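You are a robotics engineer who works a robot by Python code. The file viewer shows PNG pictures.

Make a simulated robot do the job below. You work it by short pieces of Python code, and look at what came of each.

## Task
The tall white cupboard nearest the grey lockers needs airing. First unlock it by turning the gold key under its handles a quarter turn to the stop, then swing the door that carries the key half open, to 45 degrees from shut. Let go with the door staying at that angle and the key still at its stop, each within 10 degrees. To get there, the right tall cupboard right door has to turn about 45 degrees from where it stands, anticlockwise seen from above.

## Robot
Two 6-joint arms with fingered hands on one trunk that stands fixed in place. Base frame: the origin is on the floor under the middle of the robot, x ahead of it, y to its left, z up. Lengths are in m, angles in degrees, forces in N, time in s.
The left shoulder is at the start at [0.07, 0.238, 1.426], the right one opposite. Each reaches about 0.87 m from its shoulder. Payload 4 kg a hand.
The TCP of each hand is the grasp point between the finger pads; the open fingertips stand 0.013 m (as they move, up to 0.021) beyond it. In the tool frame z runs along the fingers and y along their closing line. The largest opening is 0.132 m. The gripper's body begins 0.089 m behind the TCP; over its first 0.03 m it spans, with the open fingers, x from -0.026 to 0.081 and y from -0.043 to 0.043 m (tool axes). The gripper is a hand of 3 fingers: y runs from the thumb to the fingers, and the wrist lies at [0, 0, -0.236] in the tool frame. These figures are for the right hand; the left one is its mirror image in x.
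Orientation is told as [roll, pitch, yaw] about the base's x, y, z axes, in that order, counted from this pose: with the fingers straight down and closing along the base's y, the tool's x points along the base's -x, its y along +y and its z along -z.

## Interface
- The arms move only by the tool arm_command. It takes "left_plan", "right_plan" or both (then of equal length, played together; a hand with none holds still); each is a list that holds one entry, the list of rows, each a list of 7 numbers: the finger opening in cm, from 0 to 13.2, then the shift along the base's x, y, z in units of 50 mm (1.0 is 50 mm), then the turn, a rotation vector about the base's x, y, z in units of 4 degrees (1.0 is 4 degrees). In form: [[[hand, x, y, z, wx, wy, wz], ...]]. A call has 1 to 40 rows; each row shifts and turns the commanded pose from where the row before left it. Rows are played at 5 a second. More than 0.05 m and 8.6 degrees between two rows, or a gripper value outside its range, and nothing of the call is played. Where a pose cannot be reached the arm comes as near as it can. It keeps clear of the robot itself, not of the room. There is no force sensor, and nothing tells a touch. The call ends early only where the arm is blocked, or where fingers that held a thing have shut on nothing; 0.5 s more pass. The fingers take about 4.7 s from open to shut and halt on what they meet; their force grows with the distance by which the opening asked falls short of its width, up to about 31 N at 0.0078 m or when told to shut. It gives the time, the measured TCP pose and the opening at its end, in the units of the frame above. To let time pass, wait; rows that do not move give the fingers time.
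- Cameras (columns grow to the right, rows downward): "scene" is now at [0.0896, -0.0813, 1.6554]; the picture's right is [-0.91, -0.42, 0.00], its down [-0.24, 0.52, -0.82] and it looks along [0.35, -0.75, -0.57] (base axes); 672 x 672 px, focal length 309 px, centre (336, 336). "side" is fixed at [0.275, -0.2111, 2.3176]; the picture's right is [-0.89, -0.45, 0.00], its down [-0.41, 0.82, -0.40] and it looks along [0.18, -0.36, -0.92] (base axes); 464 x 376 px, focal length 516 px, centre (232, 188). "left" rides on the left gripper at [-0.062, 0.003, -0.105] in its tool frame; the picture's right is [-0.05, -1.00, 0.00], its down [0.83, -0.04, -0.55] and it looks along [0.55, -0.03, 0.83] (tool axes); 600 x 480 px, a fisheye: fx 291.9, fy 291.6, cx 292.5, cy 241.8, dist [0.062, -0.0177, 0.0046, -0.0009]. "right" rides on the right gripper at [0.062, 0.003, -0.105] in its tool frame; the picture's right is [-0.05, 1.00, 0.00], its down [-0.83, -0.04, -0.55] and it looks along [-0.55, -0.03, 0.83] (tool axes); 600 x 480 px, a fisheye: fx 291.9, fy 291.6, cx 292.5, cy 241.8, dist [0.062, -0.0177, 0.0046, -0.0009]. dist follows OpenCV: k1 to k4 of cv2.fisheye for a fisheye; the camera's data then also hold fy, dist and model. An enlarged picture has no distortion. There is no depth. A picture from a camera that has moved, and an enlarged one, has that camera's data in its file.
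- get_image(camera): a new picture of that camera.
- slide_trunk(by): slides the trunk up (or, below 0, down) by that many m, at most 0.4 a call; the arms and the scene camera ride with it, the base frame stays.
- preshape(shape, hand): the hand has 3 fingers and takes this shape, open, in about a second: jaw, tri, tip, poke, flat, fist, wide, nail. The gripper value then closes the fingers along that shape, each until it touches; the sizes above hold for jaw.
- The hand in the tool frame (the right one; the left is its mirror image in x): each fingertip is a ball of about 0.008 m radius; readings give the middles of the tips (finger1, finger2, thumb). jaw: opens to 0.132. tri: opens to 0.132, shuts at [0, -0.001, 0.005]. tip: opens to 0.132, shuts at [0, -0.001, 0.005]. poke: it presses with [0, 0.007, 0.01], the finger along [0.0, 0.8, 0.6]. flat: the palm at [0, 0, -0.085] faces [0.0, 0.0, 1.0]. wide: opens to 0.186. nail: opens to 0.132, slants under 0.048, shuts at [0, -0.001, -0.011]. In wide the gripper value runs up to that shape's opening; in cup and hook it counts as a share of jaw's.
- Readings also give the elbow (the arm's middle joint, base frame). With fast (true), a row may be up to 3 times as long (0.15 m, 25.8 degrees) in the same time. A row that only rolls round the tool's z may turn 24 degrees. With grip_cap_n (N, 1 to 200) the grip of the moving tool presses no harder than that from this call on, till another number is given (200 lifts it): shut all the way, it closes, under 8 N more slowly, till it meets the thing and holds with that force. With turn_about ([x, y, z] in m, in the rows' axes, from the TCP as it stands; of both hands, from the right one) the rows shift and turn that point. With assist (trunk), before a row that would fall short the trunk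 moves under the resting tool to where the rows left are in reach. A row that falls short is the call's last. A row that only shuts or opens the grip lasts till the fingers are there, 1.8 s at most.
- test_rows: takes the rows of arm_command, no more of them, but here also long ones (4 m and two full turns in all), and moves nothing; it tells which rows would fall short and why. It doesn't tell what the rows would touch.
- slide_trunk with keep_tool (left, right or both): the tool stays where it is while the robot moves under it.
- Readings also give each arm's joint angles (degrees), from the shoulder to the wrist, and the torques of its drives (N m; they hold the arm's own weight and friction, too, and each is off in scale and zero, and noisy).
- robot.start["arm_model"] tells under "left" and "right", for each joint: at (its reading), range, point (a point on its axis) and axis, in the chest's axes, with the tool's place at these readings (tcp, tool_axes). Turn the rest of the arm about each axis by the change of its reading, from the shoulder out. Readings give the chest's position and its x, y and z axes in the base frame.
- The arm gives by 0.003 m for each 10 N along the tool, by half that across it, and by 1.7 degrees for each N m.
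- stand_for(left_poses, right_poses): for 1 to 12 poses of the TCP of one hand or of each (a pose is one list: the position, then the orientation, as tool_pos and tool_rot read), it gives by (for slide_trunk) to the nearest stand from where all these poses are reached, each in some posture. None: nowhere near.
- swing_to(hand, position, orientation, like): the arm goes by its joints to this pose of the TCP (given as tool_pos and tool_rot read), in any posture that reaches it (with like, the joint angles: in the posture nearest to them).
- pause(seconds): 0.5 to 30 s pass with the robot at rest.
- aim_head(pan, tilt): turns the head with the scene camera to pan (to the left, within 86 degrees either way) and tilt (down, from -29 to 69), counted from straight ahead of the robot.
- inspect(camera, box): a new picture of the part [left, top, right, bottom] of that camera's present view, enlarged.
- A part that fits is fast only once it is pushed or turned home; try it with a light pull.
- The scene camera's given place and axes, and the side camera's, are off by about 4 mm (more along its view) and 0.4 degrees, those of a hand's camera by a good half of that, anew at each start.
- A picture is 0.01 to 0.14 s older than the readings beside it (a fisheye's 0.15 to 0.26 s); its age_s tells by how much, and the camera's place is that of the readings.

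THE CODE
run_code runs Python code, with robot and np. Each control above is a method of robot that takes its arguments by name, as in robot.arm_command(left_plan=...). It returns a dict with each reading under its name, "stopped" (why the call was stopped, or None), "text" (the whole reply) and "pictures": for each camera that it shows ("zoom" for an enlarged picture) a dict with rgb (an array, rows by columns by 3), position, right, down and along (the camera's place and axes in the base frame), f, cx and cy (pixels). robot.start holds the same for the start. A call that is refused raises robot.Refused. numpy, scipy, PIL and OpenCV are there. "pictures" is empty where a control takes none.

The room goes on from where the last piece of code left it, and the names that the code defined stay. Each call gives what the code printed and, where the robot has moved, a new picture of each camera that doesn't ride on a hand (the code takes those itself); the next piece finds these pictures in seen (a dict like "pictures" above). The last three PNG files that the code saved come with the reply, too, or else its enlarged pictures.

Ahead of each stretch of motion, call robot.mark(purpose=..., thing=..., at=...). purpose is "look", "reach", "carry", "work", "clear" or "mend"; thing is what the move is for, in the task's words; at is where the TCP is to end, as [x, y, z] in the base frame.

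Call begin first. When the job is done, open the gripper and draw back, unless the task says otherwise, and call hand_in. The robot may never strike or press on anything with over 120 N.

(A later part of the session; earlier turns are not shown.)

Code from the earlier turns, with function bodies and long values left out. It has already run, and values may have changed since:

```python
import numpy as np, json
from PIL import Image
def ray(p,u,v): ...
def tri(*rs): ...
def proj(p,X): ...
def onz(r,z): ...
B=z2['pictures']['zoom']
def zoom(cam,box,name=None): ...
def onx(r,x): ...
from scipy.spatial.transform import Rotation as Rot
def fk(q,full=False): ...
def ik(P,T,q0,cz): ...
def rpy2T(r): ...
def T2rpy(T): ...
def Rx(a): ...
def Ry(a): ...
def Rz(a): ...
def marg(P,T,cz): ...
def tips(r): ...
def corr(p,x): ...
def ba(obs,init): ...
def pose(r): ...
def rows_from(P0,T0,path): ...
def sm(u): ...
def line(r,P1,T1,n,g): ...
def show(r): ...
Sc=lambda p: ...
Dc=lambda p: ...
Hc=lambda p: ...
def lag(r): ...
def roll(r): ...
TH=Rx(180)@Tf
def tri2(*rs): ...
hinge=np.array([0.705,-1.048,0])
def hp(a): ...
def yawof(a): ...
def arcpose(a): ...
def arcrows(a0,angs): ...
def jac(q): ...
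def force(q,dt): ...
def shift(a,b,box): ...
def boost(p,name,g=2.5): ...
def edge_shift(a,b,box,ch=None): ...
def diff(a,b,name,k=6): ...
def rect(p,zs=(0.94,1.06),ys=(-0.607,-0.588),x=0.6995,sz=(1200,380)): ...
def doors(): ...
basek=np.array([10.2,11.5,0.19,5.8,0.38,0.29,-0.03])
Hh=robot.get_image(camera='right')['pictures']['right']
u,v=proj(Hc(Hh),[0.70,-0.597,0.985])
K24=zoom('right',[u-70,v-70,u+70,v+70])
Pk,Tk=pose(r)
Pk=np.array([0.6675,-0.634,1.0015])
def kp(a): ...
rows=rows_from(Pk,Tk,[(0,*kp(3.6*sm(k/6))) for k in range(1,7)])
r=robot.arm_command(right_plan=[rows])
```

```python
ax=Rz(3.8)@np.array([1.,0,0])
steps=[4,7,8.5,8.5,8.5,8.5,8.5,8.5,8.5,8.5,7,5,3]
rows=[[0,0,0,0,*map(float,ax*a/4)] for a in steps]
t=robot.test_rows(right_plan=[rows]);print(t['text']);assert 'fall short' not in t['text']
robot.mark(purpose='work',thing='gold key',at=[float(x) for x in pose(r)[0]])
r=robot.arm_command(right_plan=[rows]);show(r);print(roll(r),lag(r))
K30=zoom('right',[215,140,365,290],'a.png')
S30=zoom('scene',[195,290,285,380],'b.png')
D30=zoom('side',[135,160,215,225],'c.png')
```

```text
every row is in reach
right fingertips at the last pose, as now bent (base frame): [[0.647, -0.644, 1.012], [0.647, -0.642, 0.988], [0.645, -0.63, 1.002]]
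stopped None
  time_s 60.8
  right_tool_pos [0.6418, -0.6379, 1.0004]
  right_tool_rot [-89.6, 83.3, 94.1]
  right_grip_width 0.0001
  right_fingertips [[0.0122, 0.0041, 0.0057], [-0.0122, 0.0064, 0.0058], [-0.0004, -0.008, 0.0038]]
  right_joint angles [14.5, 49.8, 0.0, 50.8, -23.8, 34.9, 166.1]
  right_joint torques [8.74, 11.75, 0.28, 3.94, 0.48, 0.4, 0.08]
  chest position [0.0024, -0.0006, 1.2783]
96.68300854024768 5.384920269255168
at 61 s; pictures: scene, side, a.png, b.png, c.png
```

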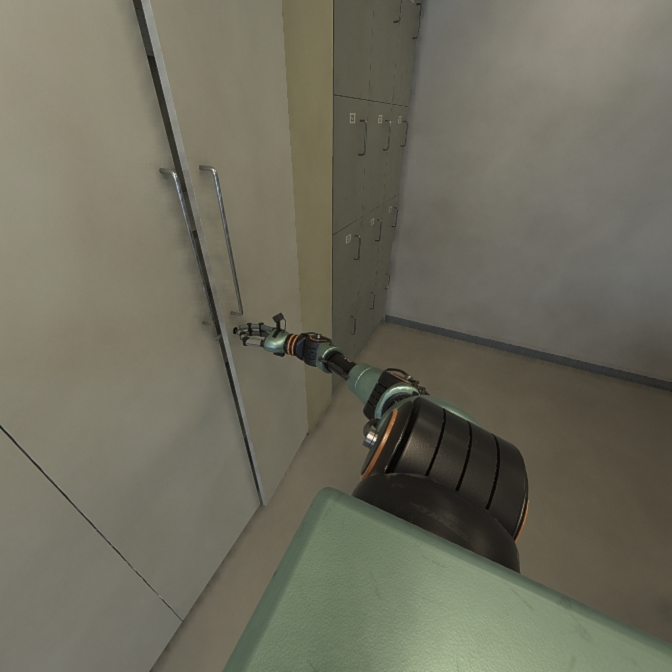

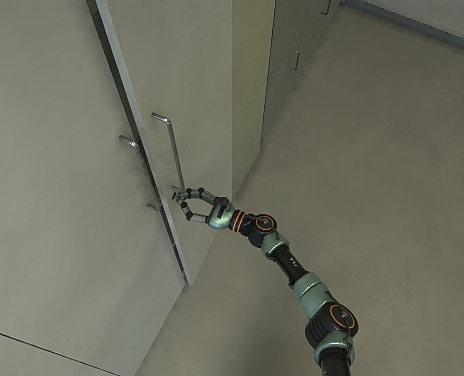

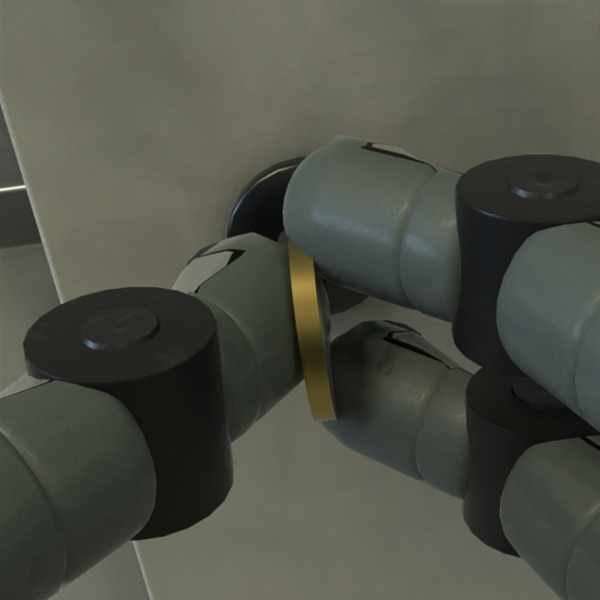

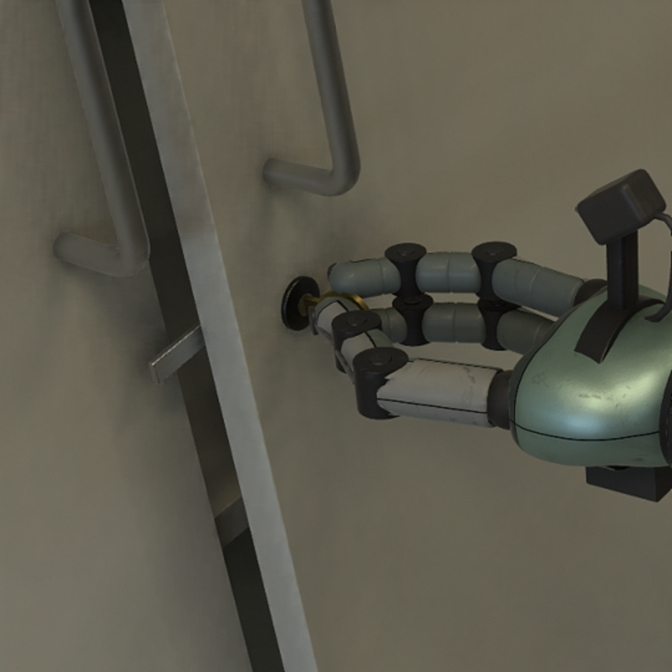

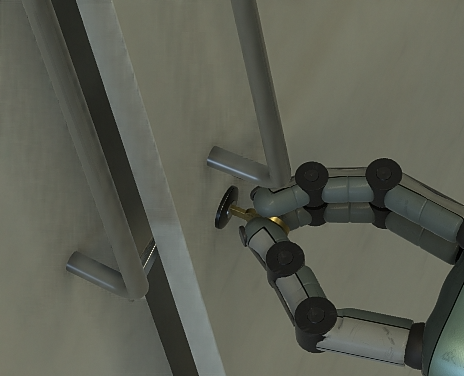

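```python
P0,T0=pose(r);T4=Rz(4)@TH
robot.mark(purpose='clear',thing='gold key',at=[float(x) for x in P0-0.044*T4[:,2]+[0,0,0.008]])
rv=Rot.from_matrix(T4@T0.T).as_rotvec()
path=[]
for dx,u in [(0,0),(0.0005,0),(0.003,0),(0.010,0.05),(0.020,0.3),(0.031,0.6),(0.040,0.9),(0.044,1)]:
    path.append((3.2,P0-dx*T4[:,2]+np.array([0,0,0.008*u]),Rot.from_rotvec(rv*u).as_matrix()@T0))
r=robot.arm_command(right_plan=[rows_from(P0,T0,path)]);show(r)
K31=zoom('right',[215,120,365,270],'a.png')
S31=zoom('scene',[195,290,285,380],'b.png')
D31=zoom('side',[135,160,215,225],'c.png')
```

```text
stopped None
  time_s 63.9
  right_tool_pos [0.5977, -0.6405, 1.0091]
  right_tool_rot [-38.6, 89.4, 145.4]
  right_grip_width 0.0306
  right_fingertips [[0.0119, 0.0242, 0.0051], [-0.0115, 0.0238, 0.005], [-0.0005, -0.0259, 0.0051]]
  right_joint angles [-0.9, 58.1, 0.0, 62.3, -3.0, 31.4, 150.9]
  right_joint torques [7.33, 13.1, 0.05, 3.18, 0.3, 0.57, 0.02]
  chest position [0.0024, -0.001, 1.2764]
at 64 s; pictures: scene, side, a.png, b.png, c.png
```

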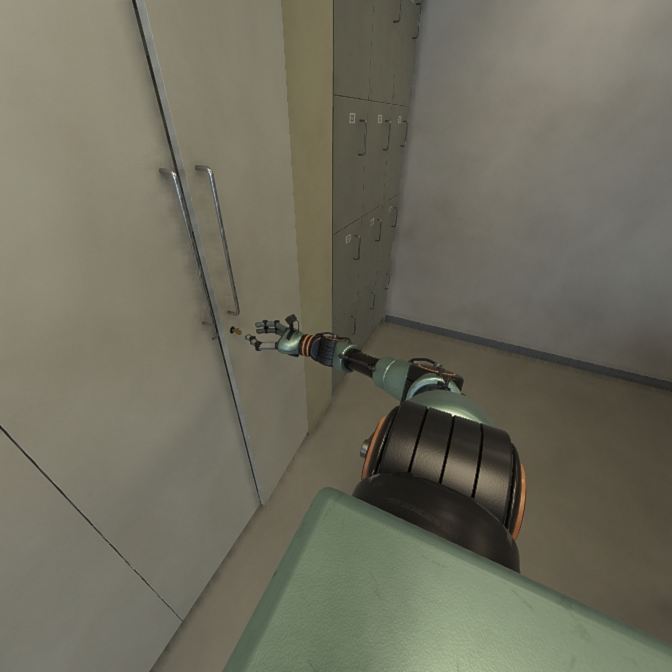

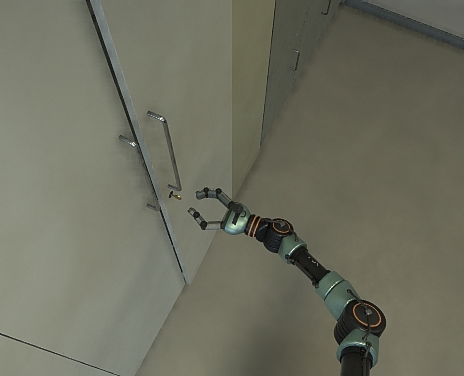

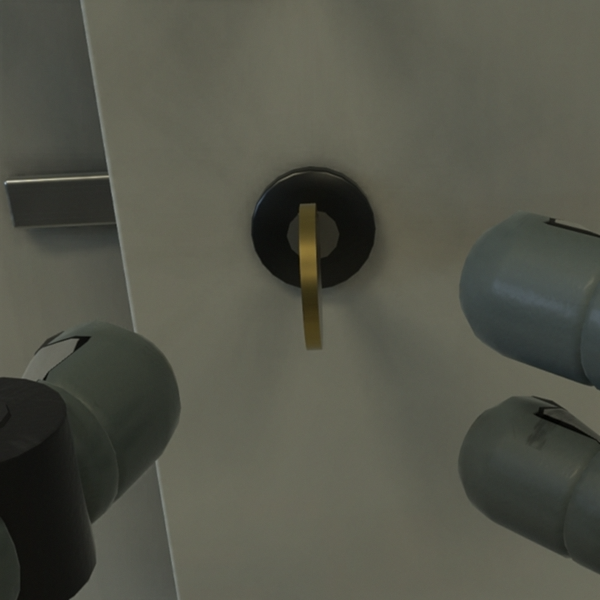

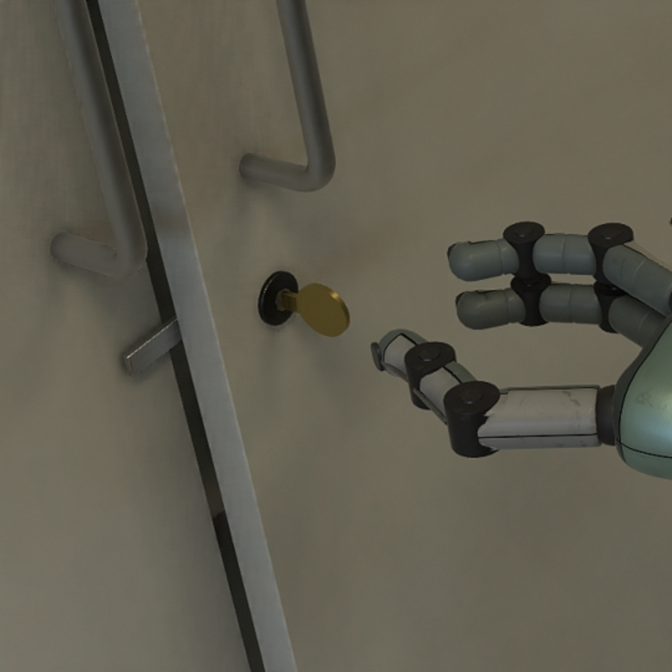

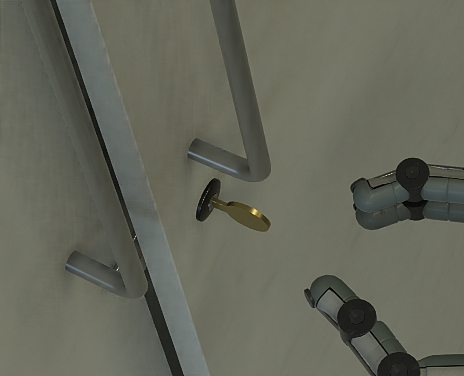

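```python
l0=onz(ray(Dc(B),228,196),1.0015);l1=onz(ray(Dc(D31),208.5,199.5),1.0015);l2=onz(ray(Dc(D30),226.5,207.5),1.0015)
print(l0,l1,l2, tri(ray(Hc(K31),313,228),ray(Dc(D31),208.5,199.5),ray(Sc(S31),278,298)))
a0=float(np.degrees(np.linalg.norm(l1-l0)/0.414));print('door angle',a0)
Hh=robot.get_image(camera='right')['pictures']['right']
bar=np.array([0.663,-0.634,1.11])
def yawof(a): return 4+sm(min(max(a-3,0)/20,1))
def arcpose(a):
    T=Rz(yawof(a))@TH;return hp(a)+0.007*T[:,2],T
print(hp(a0),proj(Dc(D31),hp(a0)),proj(Sc(S31),hp(a0)))
G0,TG=arcpose(a0)
assert 2.5<a0<3.6
robot.mark(purpose='reach',thing='handle of the right tall cupboard right door',at=[float(x) for x in G0])
r=robot.slide_trunk(by=0.084);show(r)
P0,T0=pose(r)
n=7;path=[]
for k in range(1,n+1):
    u=k/n;d=G0-P0
    path.append((3.2,P0+d*np.array([sm(u),sm(u),sm(min(1,u*1.3))]),TG))
rows=rows_from(P0,T0,path+[(3.2,*arcpose(a)) for a in np.arange(4,47,3)])
t=robot.test_rows(right_plan=[rows]);print(t['text'])
if 'fall short' not in t['text']:
    r=robot.arm_command(right_plan=[rows[:n]]);show(r)
H9=robot.get_image(camera='right')['pictures']['right'];Image.fromarray(H9['rgb']).save('c.png')
D32=zoom('side',[135,140,235,221],'a.png')
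```

```text
[ 0.6989 -0.6344  1.0015] [ 0.6779 -0.6349  1.0015] [ 0.6682 -0.6352  1.0015] (array([ 0.6781, -0.6352,  0.9999]), [0.0007795083480028931, 0.0003106675468279244, 0.0005325615035230857])
door angle 2.9095793267866865
[ 0.642  -0.6367  1.11  ] [254.5528 133.8603] [303.0472  67.3137]
stopped None
  time_s 65.5
  right_tool_pos [0.5977, -0.6421, 1.092]
  right_tool_rot [-44.5, 89.5, 139.5]
  right_grip_width 0.0306
  right_fingertips [[0.0119, 0.0242, 0.0051], [-0.0115, 0.0238, 0.005], [-0.0005, -0.0259, 0.0051]]
  right_joint angles [-1.1, 58.1, 0.0, 62.3, -2.6, 31.5, 150.7]
  right_joint torques [6.65, 13.97, 0.31, 3.9, 0.48, 0.42, -0.04]
  chest position [0.0015, -0.0004, 1.3616]
every row is in reach
right fingertips at the last pose, as now bent (base frame): [[0.392, -0.813, 1.123], [0.392, -0.813, 1.099], [0.388, -0.764, 1.111]]
stopped None
  time_s 67.2
  right_tool_pos [0.6485, -0.6364, 1.1115]
  right_tool_rot [-160.4, 89.8, 23.5]
  right_grip_width 0.0306
  right_fingertips [[0.0119, 0.0242, 0.0051], [-0.0115, 0.0238, 0.005], [-0.0005, -0.0259, 0.0051]]
  right_joint angles [13.9, 51.9, 0.0, 55.0, -25.1, 32.2, 163.5]
  right_joint torques [9.49, 12.47, 0.24, 4.76, 0.36, 0.34, -0.01]
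  chest position [0.0018, -0.0006, 1.3616]
at 67 s; pictures: scene, side, c.png, a.png
```

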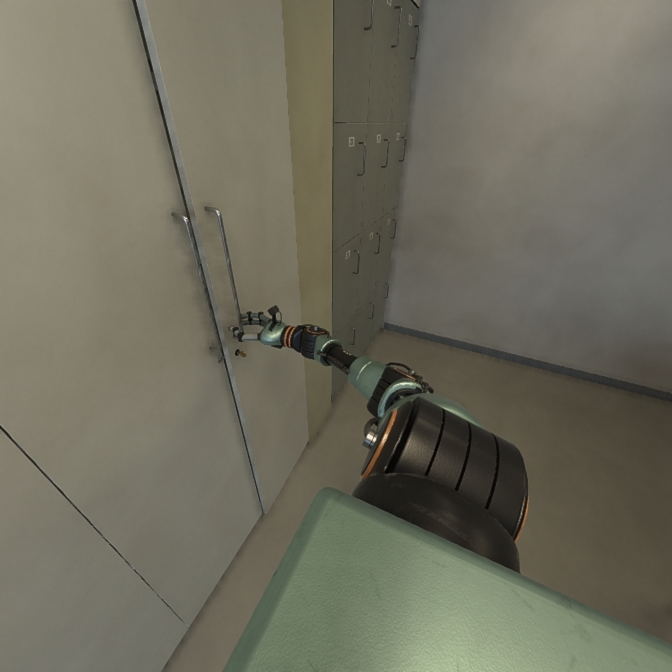

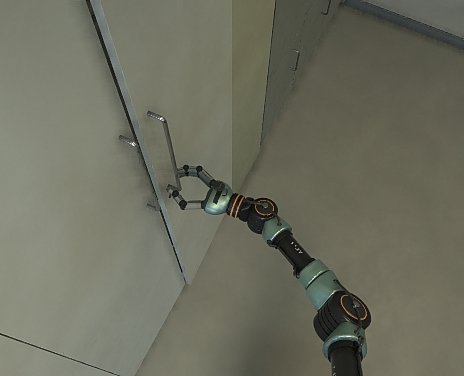

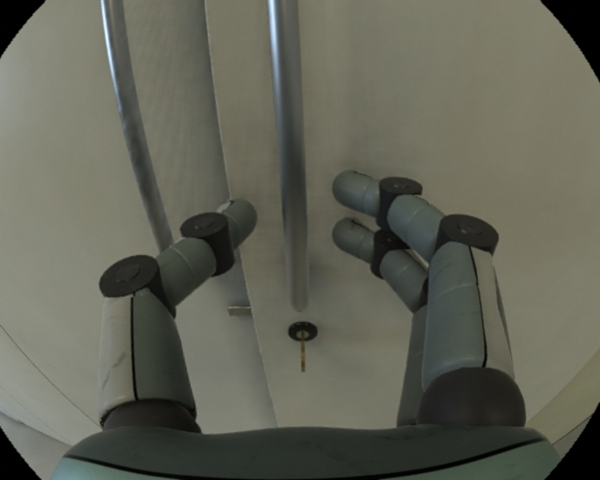

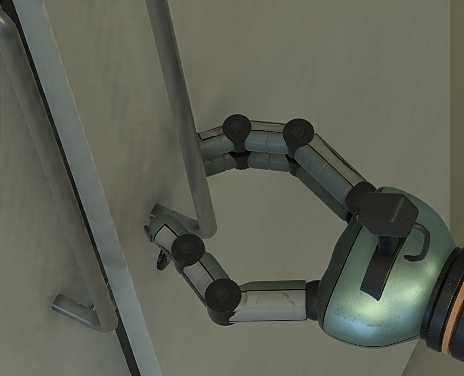

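```python
hinge=np.array([0.699,-1.048,0])
r=robot.arm_command(right_plan=[[[0,0,0,0,0,0,0]]],grip_cap_n=16);show(r)
robot.mark(purpose='work',thing='right tall cupboard right door',at=[float(x) for x in arcpose(45)[0]])
angs=[a0+(20-a0)*sm(k/11) for k in range(1,12)]
r=robot.arm_command(right_plan=[arcrows(a0,angs)]);show(r);print(arcpose(20)[0])
K33=zoom('right',[200,120,400,380],'a.png')
D33=zoom('side',[160,110,300,250],'b.png')
S33=zoom('scene',[230,290,330,390],'c.png')
```

```text
stopped None
  time_s 68.7
  right_tool_pos [0.6499, -0.6338, 1.1107]
  right_tool_rot [-159.5, 89.7, 24.4]
  right_grip_width 0.0001
  right_fingertips [[0.0114, 0.0057, 0.0043], [-0.0113, 0.0062, 0.0036], [-0.0002, -0.0056, 0.0038]]
  right_joint angles [13.9, 51.8, 0.0, 55.2, -25.2, 32.0, 163.5]
  right_joint torques [8.74, 13.3, 0.11, 3.44, 0.35, -0.15, 0.01]
  chest position [0.0024, -0.0003, 1.3609]
stopped None
  time_s 71.4
  right_tool_pos [0.5322, -0.6696, 1.111]
  right_tool_rot [134.4, 89.8, -40.9]
  right_grip_width 0.0001
  right_fingertips [[0.0124, 0.004, 0.0037], [-0.0108, 0.0036, 0.0038], [0.0008, -0.0032, 0.0032]]
  right_joint angles [-24.4, 73.3, 0.0, 66.9, 34.8, 41.0, 131.9]
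  right_joint torques [5.27, 13.24, 0.17, 0.71, 0.28, 0.68, -0.04]
  chest position [0.0014, -0.0009, 1.3605]
[ 0.5305 -0.6707  1.11  ]
at 71 s; pictures: scene, side, a.png, b.png, c.png
```

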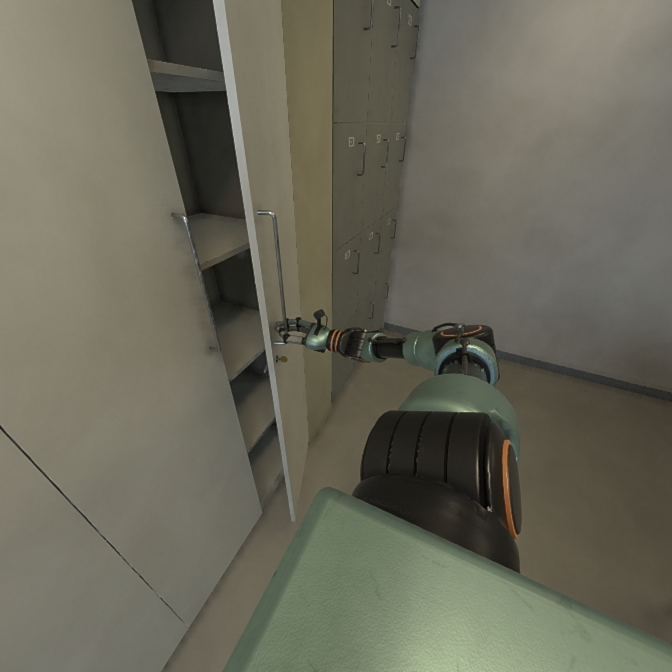

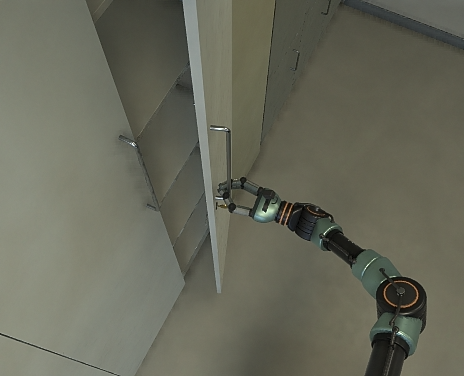

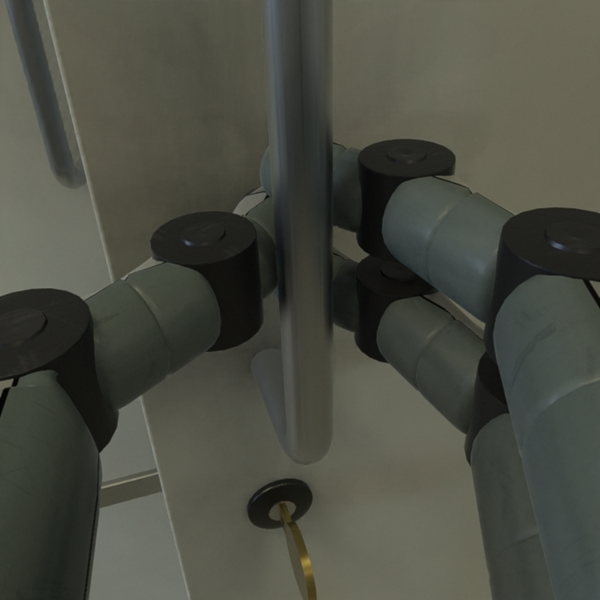

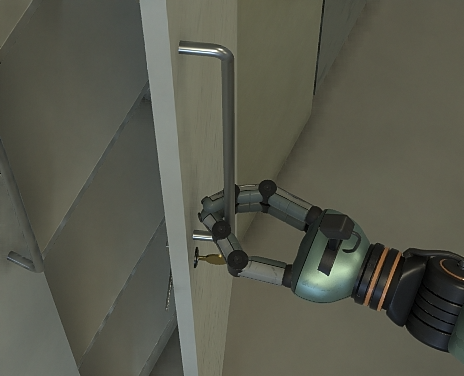

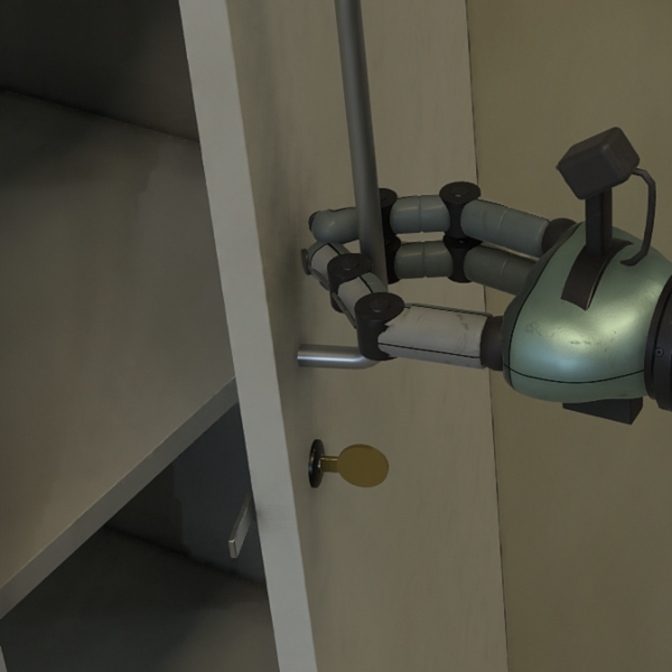

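```python
def dang(p,p0): 
    a=(np.array(p)-hinge)[:2];b=(np.array(p0)-hinge)[:2]
    return round(float(np.degrees(np.arctan2(b[0]*a[1]-b[1]*a[0],a@b))),2),round(float(np.linalg.norm(a)),4)
lk=tri(ray(Hc(K33),280,503),ray(Sc(S33),316,463));print(lk,dang(lk[0],[0.698,-0.634,1]))
angs=[20+25*sm(k/18) for k in range(1,19)]
rows=arcrows(20,angs)
t=robot.test_rows(right_plan=[rows]);print(t['text']);assert 'fall short' not in t['text']
r=robot.arm_command(right_plan=[rows]);show(r);print(arcpose(45)[0])
K34=zoom('right',[160,120,400,400],'a.png')
D34=zoom('side',[250,130,390,270],'b.png')
S34=zoom('scene',[300,290,400,390],'c.png')
```

```text
(array([ 0.5494, -0.6617,  1.0005]), [0.00027834714154632444, 0.00027834714154615806]) (21.03, 0.4142)
every row is in reach
right fingertips at the last pose, as now bent (base frame): [[0.392, -0.783, 1.123], [0.392, -0.783, 1.099], [0.39, -0.776, 1.111]]
stopped None
  time_s 75.2
  right_tool_pos [0.3883, -0.7776, 1.1109]
  right_tool_rot [152.0, 89.8, -22.6]
  right_grip_width 0.0001
  right_fingertips [[0.0116, 0.0059, 0.0047], [-0.0115, 0.0056, 0.0046], [0.0008, -0.0032, 0.0032]]
  right_joint angles [-31.5, 73.0, 0.0, 38.1, 30.1, 70.7, 146.5]
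  right_joint torques [0.28, 13.9, 0.14, -1.75, 0.42, 0.73, -0.01]
  chest position [0.0016, -0.0011, 1.3619]
[ 0.3878 -0.7801  1.11  ]
at 75 s; pictures: scene, side, a.png, b.png, c.png
```

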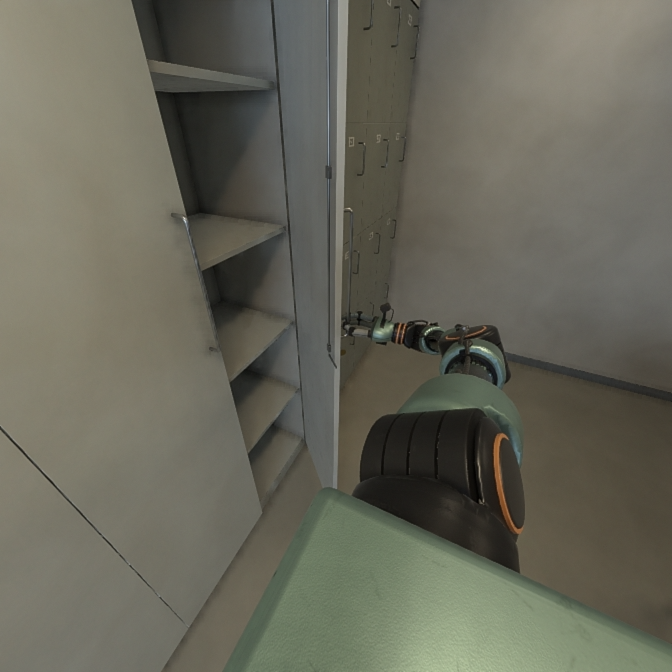

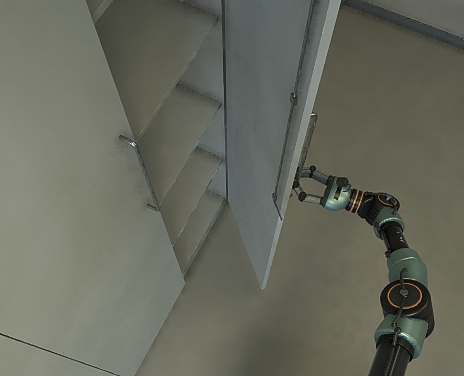

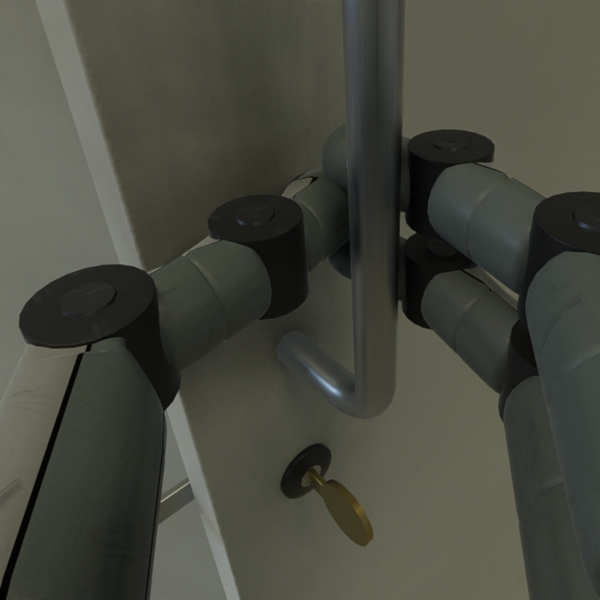

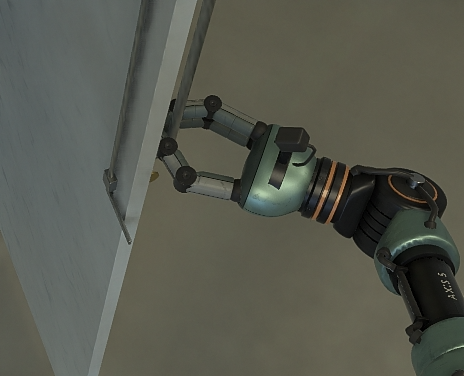

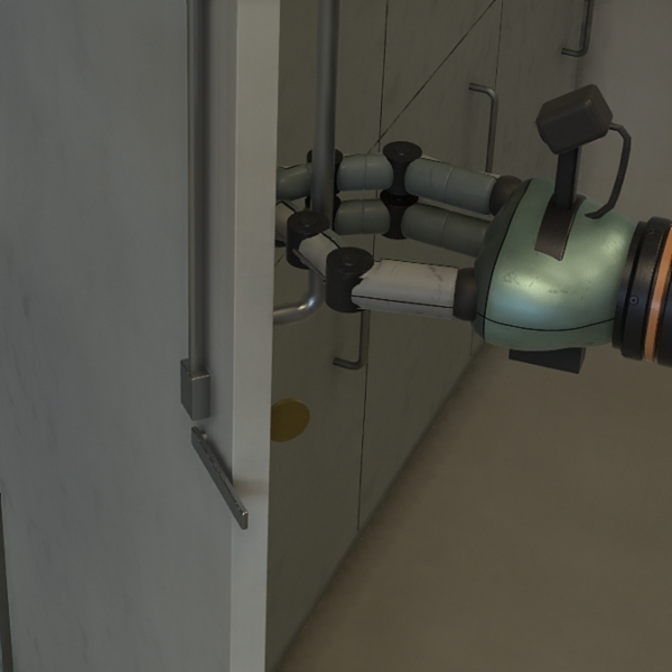

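```python
lk=onz(ray(Hc(K34),306,471),1.001);print(lk,dang(lk,[0.698,-0.634,1]))
b,e=tri2(ray(Hc(K34),374,150),ray(Sc(S34),326,100));print(b,dang([*b,0],bar))
P,T=pose(r);print('bar in tool',T.T@(np.array([*b,P[2]])-P))
cb=onz(ray(Dc(seen['side']),265,289),0.06);print(cb,dang(cb,[0.699,-0.598,0]))
ang=dang([*b,0],bar)[0];nrm=Rz(ang)@np.array([1.,0,0])
for w in (0,0.02,0.024):
    tip=P+T@np.array([0,-(w/2+0.0085),0.0045]);print(w,'thumb clearance',(hinge-tip)@nrm-0.008)
```

```text
[ 0.4006 -0.7624  1.001 ] (46.11, 0.413)
[ 0.3747 -0.7873] (46.24, 0.4161)
bar in tool [ 0.      0.0084 -0.0145]
[ 0.374  -0.7318  0.06  ] (45.79, 0.4534)
0 thumb clearance 0.0026347077033963984
0.02 thumb clearance -0.003904791890685799
0.024 thumb clearance -0.005212691809502229
at 75 s; pictures: none, as the robot has not moved
```

```python
P0,T0=pose(r);ty=T0[:,1]*[1,1,0];tz=T0[:,2]*[1,1,0]
path=[(2.8,P0+a*ty-b*tz,T0) for a,b in [(0.0025,0.001),(0.005,0.002),(0.0075,0.0035),(0.009,0.0055),(0.009,0.008),(0.009,0.011),(0.009,0.016),(0.009,0.024),(0.009,0.034),(0.008,0.046)]]
P1=path[-1][1];Pe=np.array([0.255,-0.755,1.06])
for u in (0.15,0.32,0.5,0.67,0.81,0.92,0.98,1):
    path.append((7.0,P1+(Pe-P1)*np.array([u,u**1.5,u**1.3]),T0))
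rows=rows_from(P0,T0,path)
t=robot.test_rows(right_plan=[rows]);print(t['text']);assert 'fall short' not in t['text']
robot.mark(purpose='clear',thing='handle of the right tall cupboard right door',at=[float(x) for x in Pe])
r=robot.arm_command(right_plan=[rows]);show(r)
H35=robot.get_image(camera='right')['pictures']['right'];Image.fromarray(H35['rgb']).save('a.png')
u,v=proj(Hc(H35),[0.385,-0.745,1.005])
K35=zoom('right',[u-65,v-65,u+65,v+65],'b.png')
S35=zoom('scene',[300,290,400,390],'c.png')
```

```text
every row is in reach
right fingertips at the last pose, as now bent (base frame): [[0.26, -0.762, 1.072], [0.26, -0.761, 1.048], [0.257, -0.754, 1.06]]
stopped None
  time_s 79.1
  right_tool_pos [0.253, -0.7584, 1.0599]
  right_tool_rot [141.6, 89.8, -33.3]
  right_grip_width 0.0691
  right_fingertips [[0.0122, 0.0427, 0.0056], [-0.0124, 0.0429, 0.0044], [0.0, -0.044, 0.0041]]
  right_joint angles [-49.6, 66.5, 0.0, 37.0, 41.5, 85.6, 138.0]
  right_joint torques [-2.66, 10.61, 0.2, -2.36, 0.61, 0.7, -0.05]
  chest position [0.0008, -0.0001, 1.3608]
at 79 s; pictures: scene, side, a.png, b.png, c.png
```

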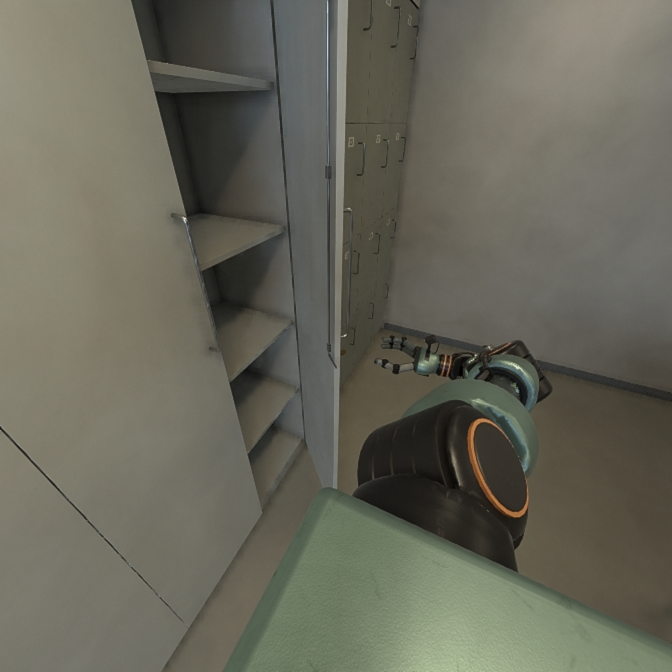

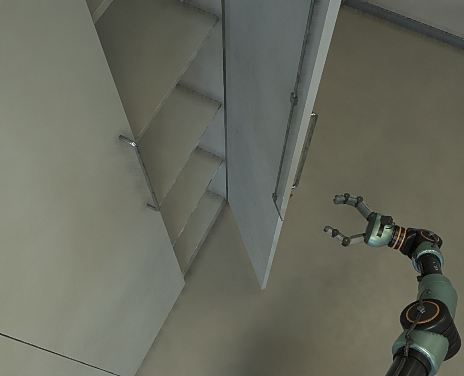

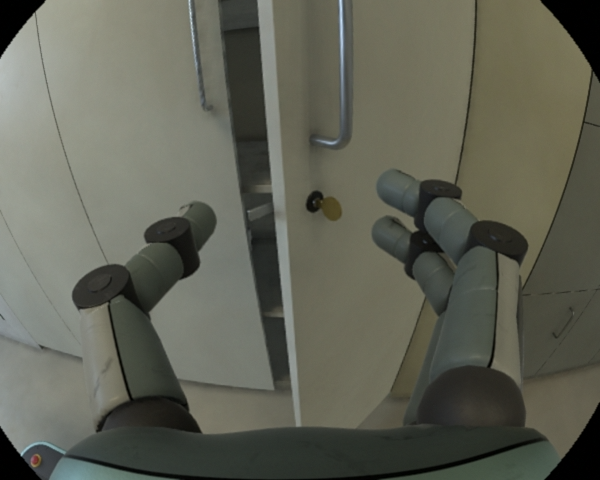

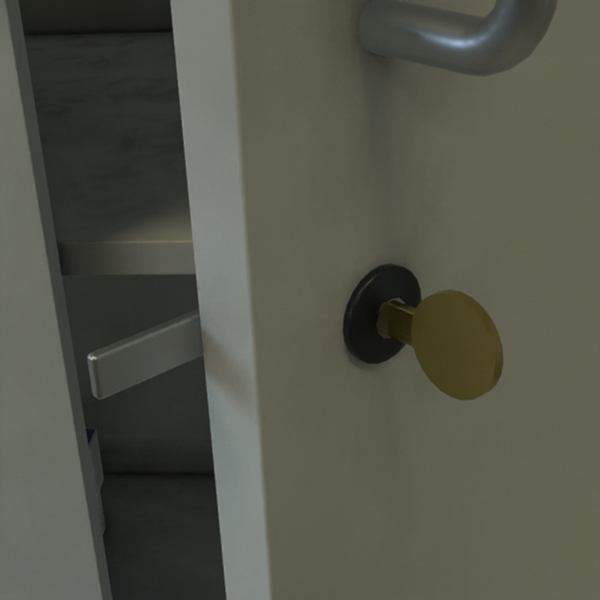

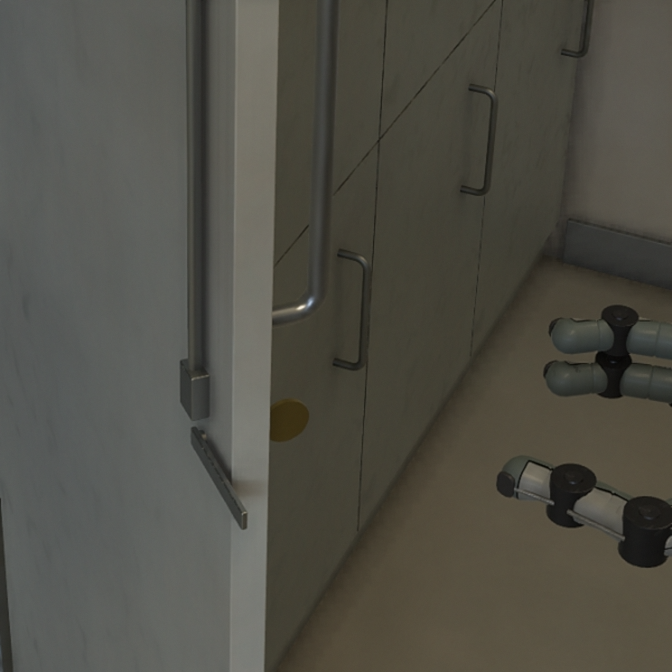

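```python
import time;time.sleep(3)
S36=zoom('scene',[300,290,400,390]);print('drift px',shift(S35,S36,(170,340,320,540)))
lk=onz(ray(Hc(K35),383,314),1.001);print('door',dang(lk,[0.698,-0.634,1]))
bw=tri(ray(Hc(K35),457,344),ray(Sc(S35),288,420));print(bw,dang(bw[0],[0.6773,-0.6336,1]))
tp=tri(ray(Hc(K35),94,376),ray(Sc(S35),243,519));print(tp,'tongue off level, deg',np.degrees(np.arcsin((tp[0][2]-bw[0][2])/0.06)))
g=zoom('side',[100,0,300,162],'a.png')
```

```text
drift px [ 0.0002 -0.0099]
door (46.71, 0.4188)
(array([ 0.3833, -0.777 ,  0.9997]), [0.0004559977823585114, 0.0004559977823582013]) (46.35, 0.4161)
(array([ 0.3724, -0.7049,  0.9988]), [0.0012089004770186361, 0.0012089004770187263]) tongue off level, deg -0.8596199037812919
at 79 s; pictures: a.png
```

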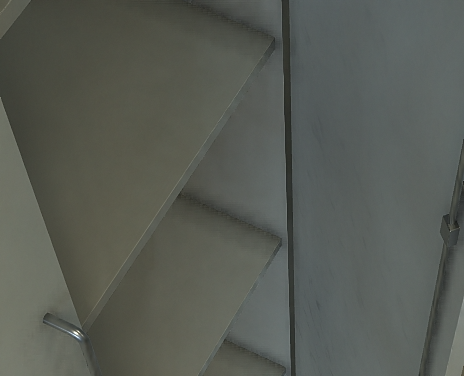

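Request:
hand_in()

```text
Handed in.
```

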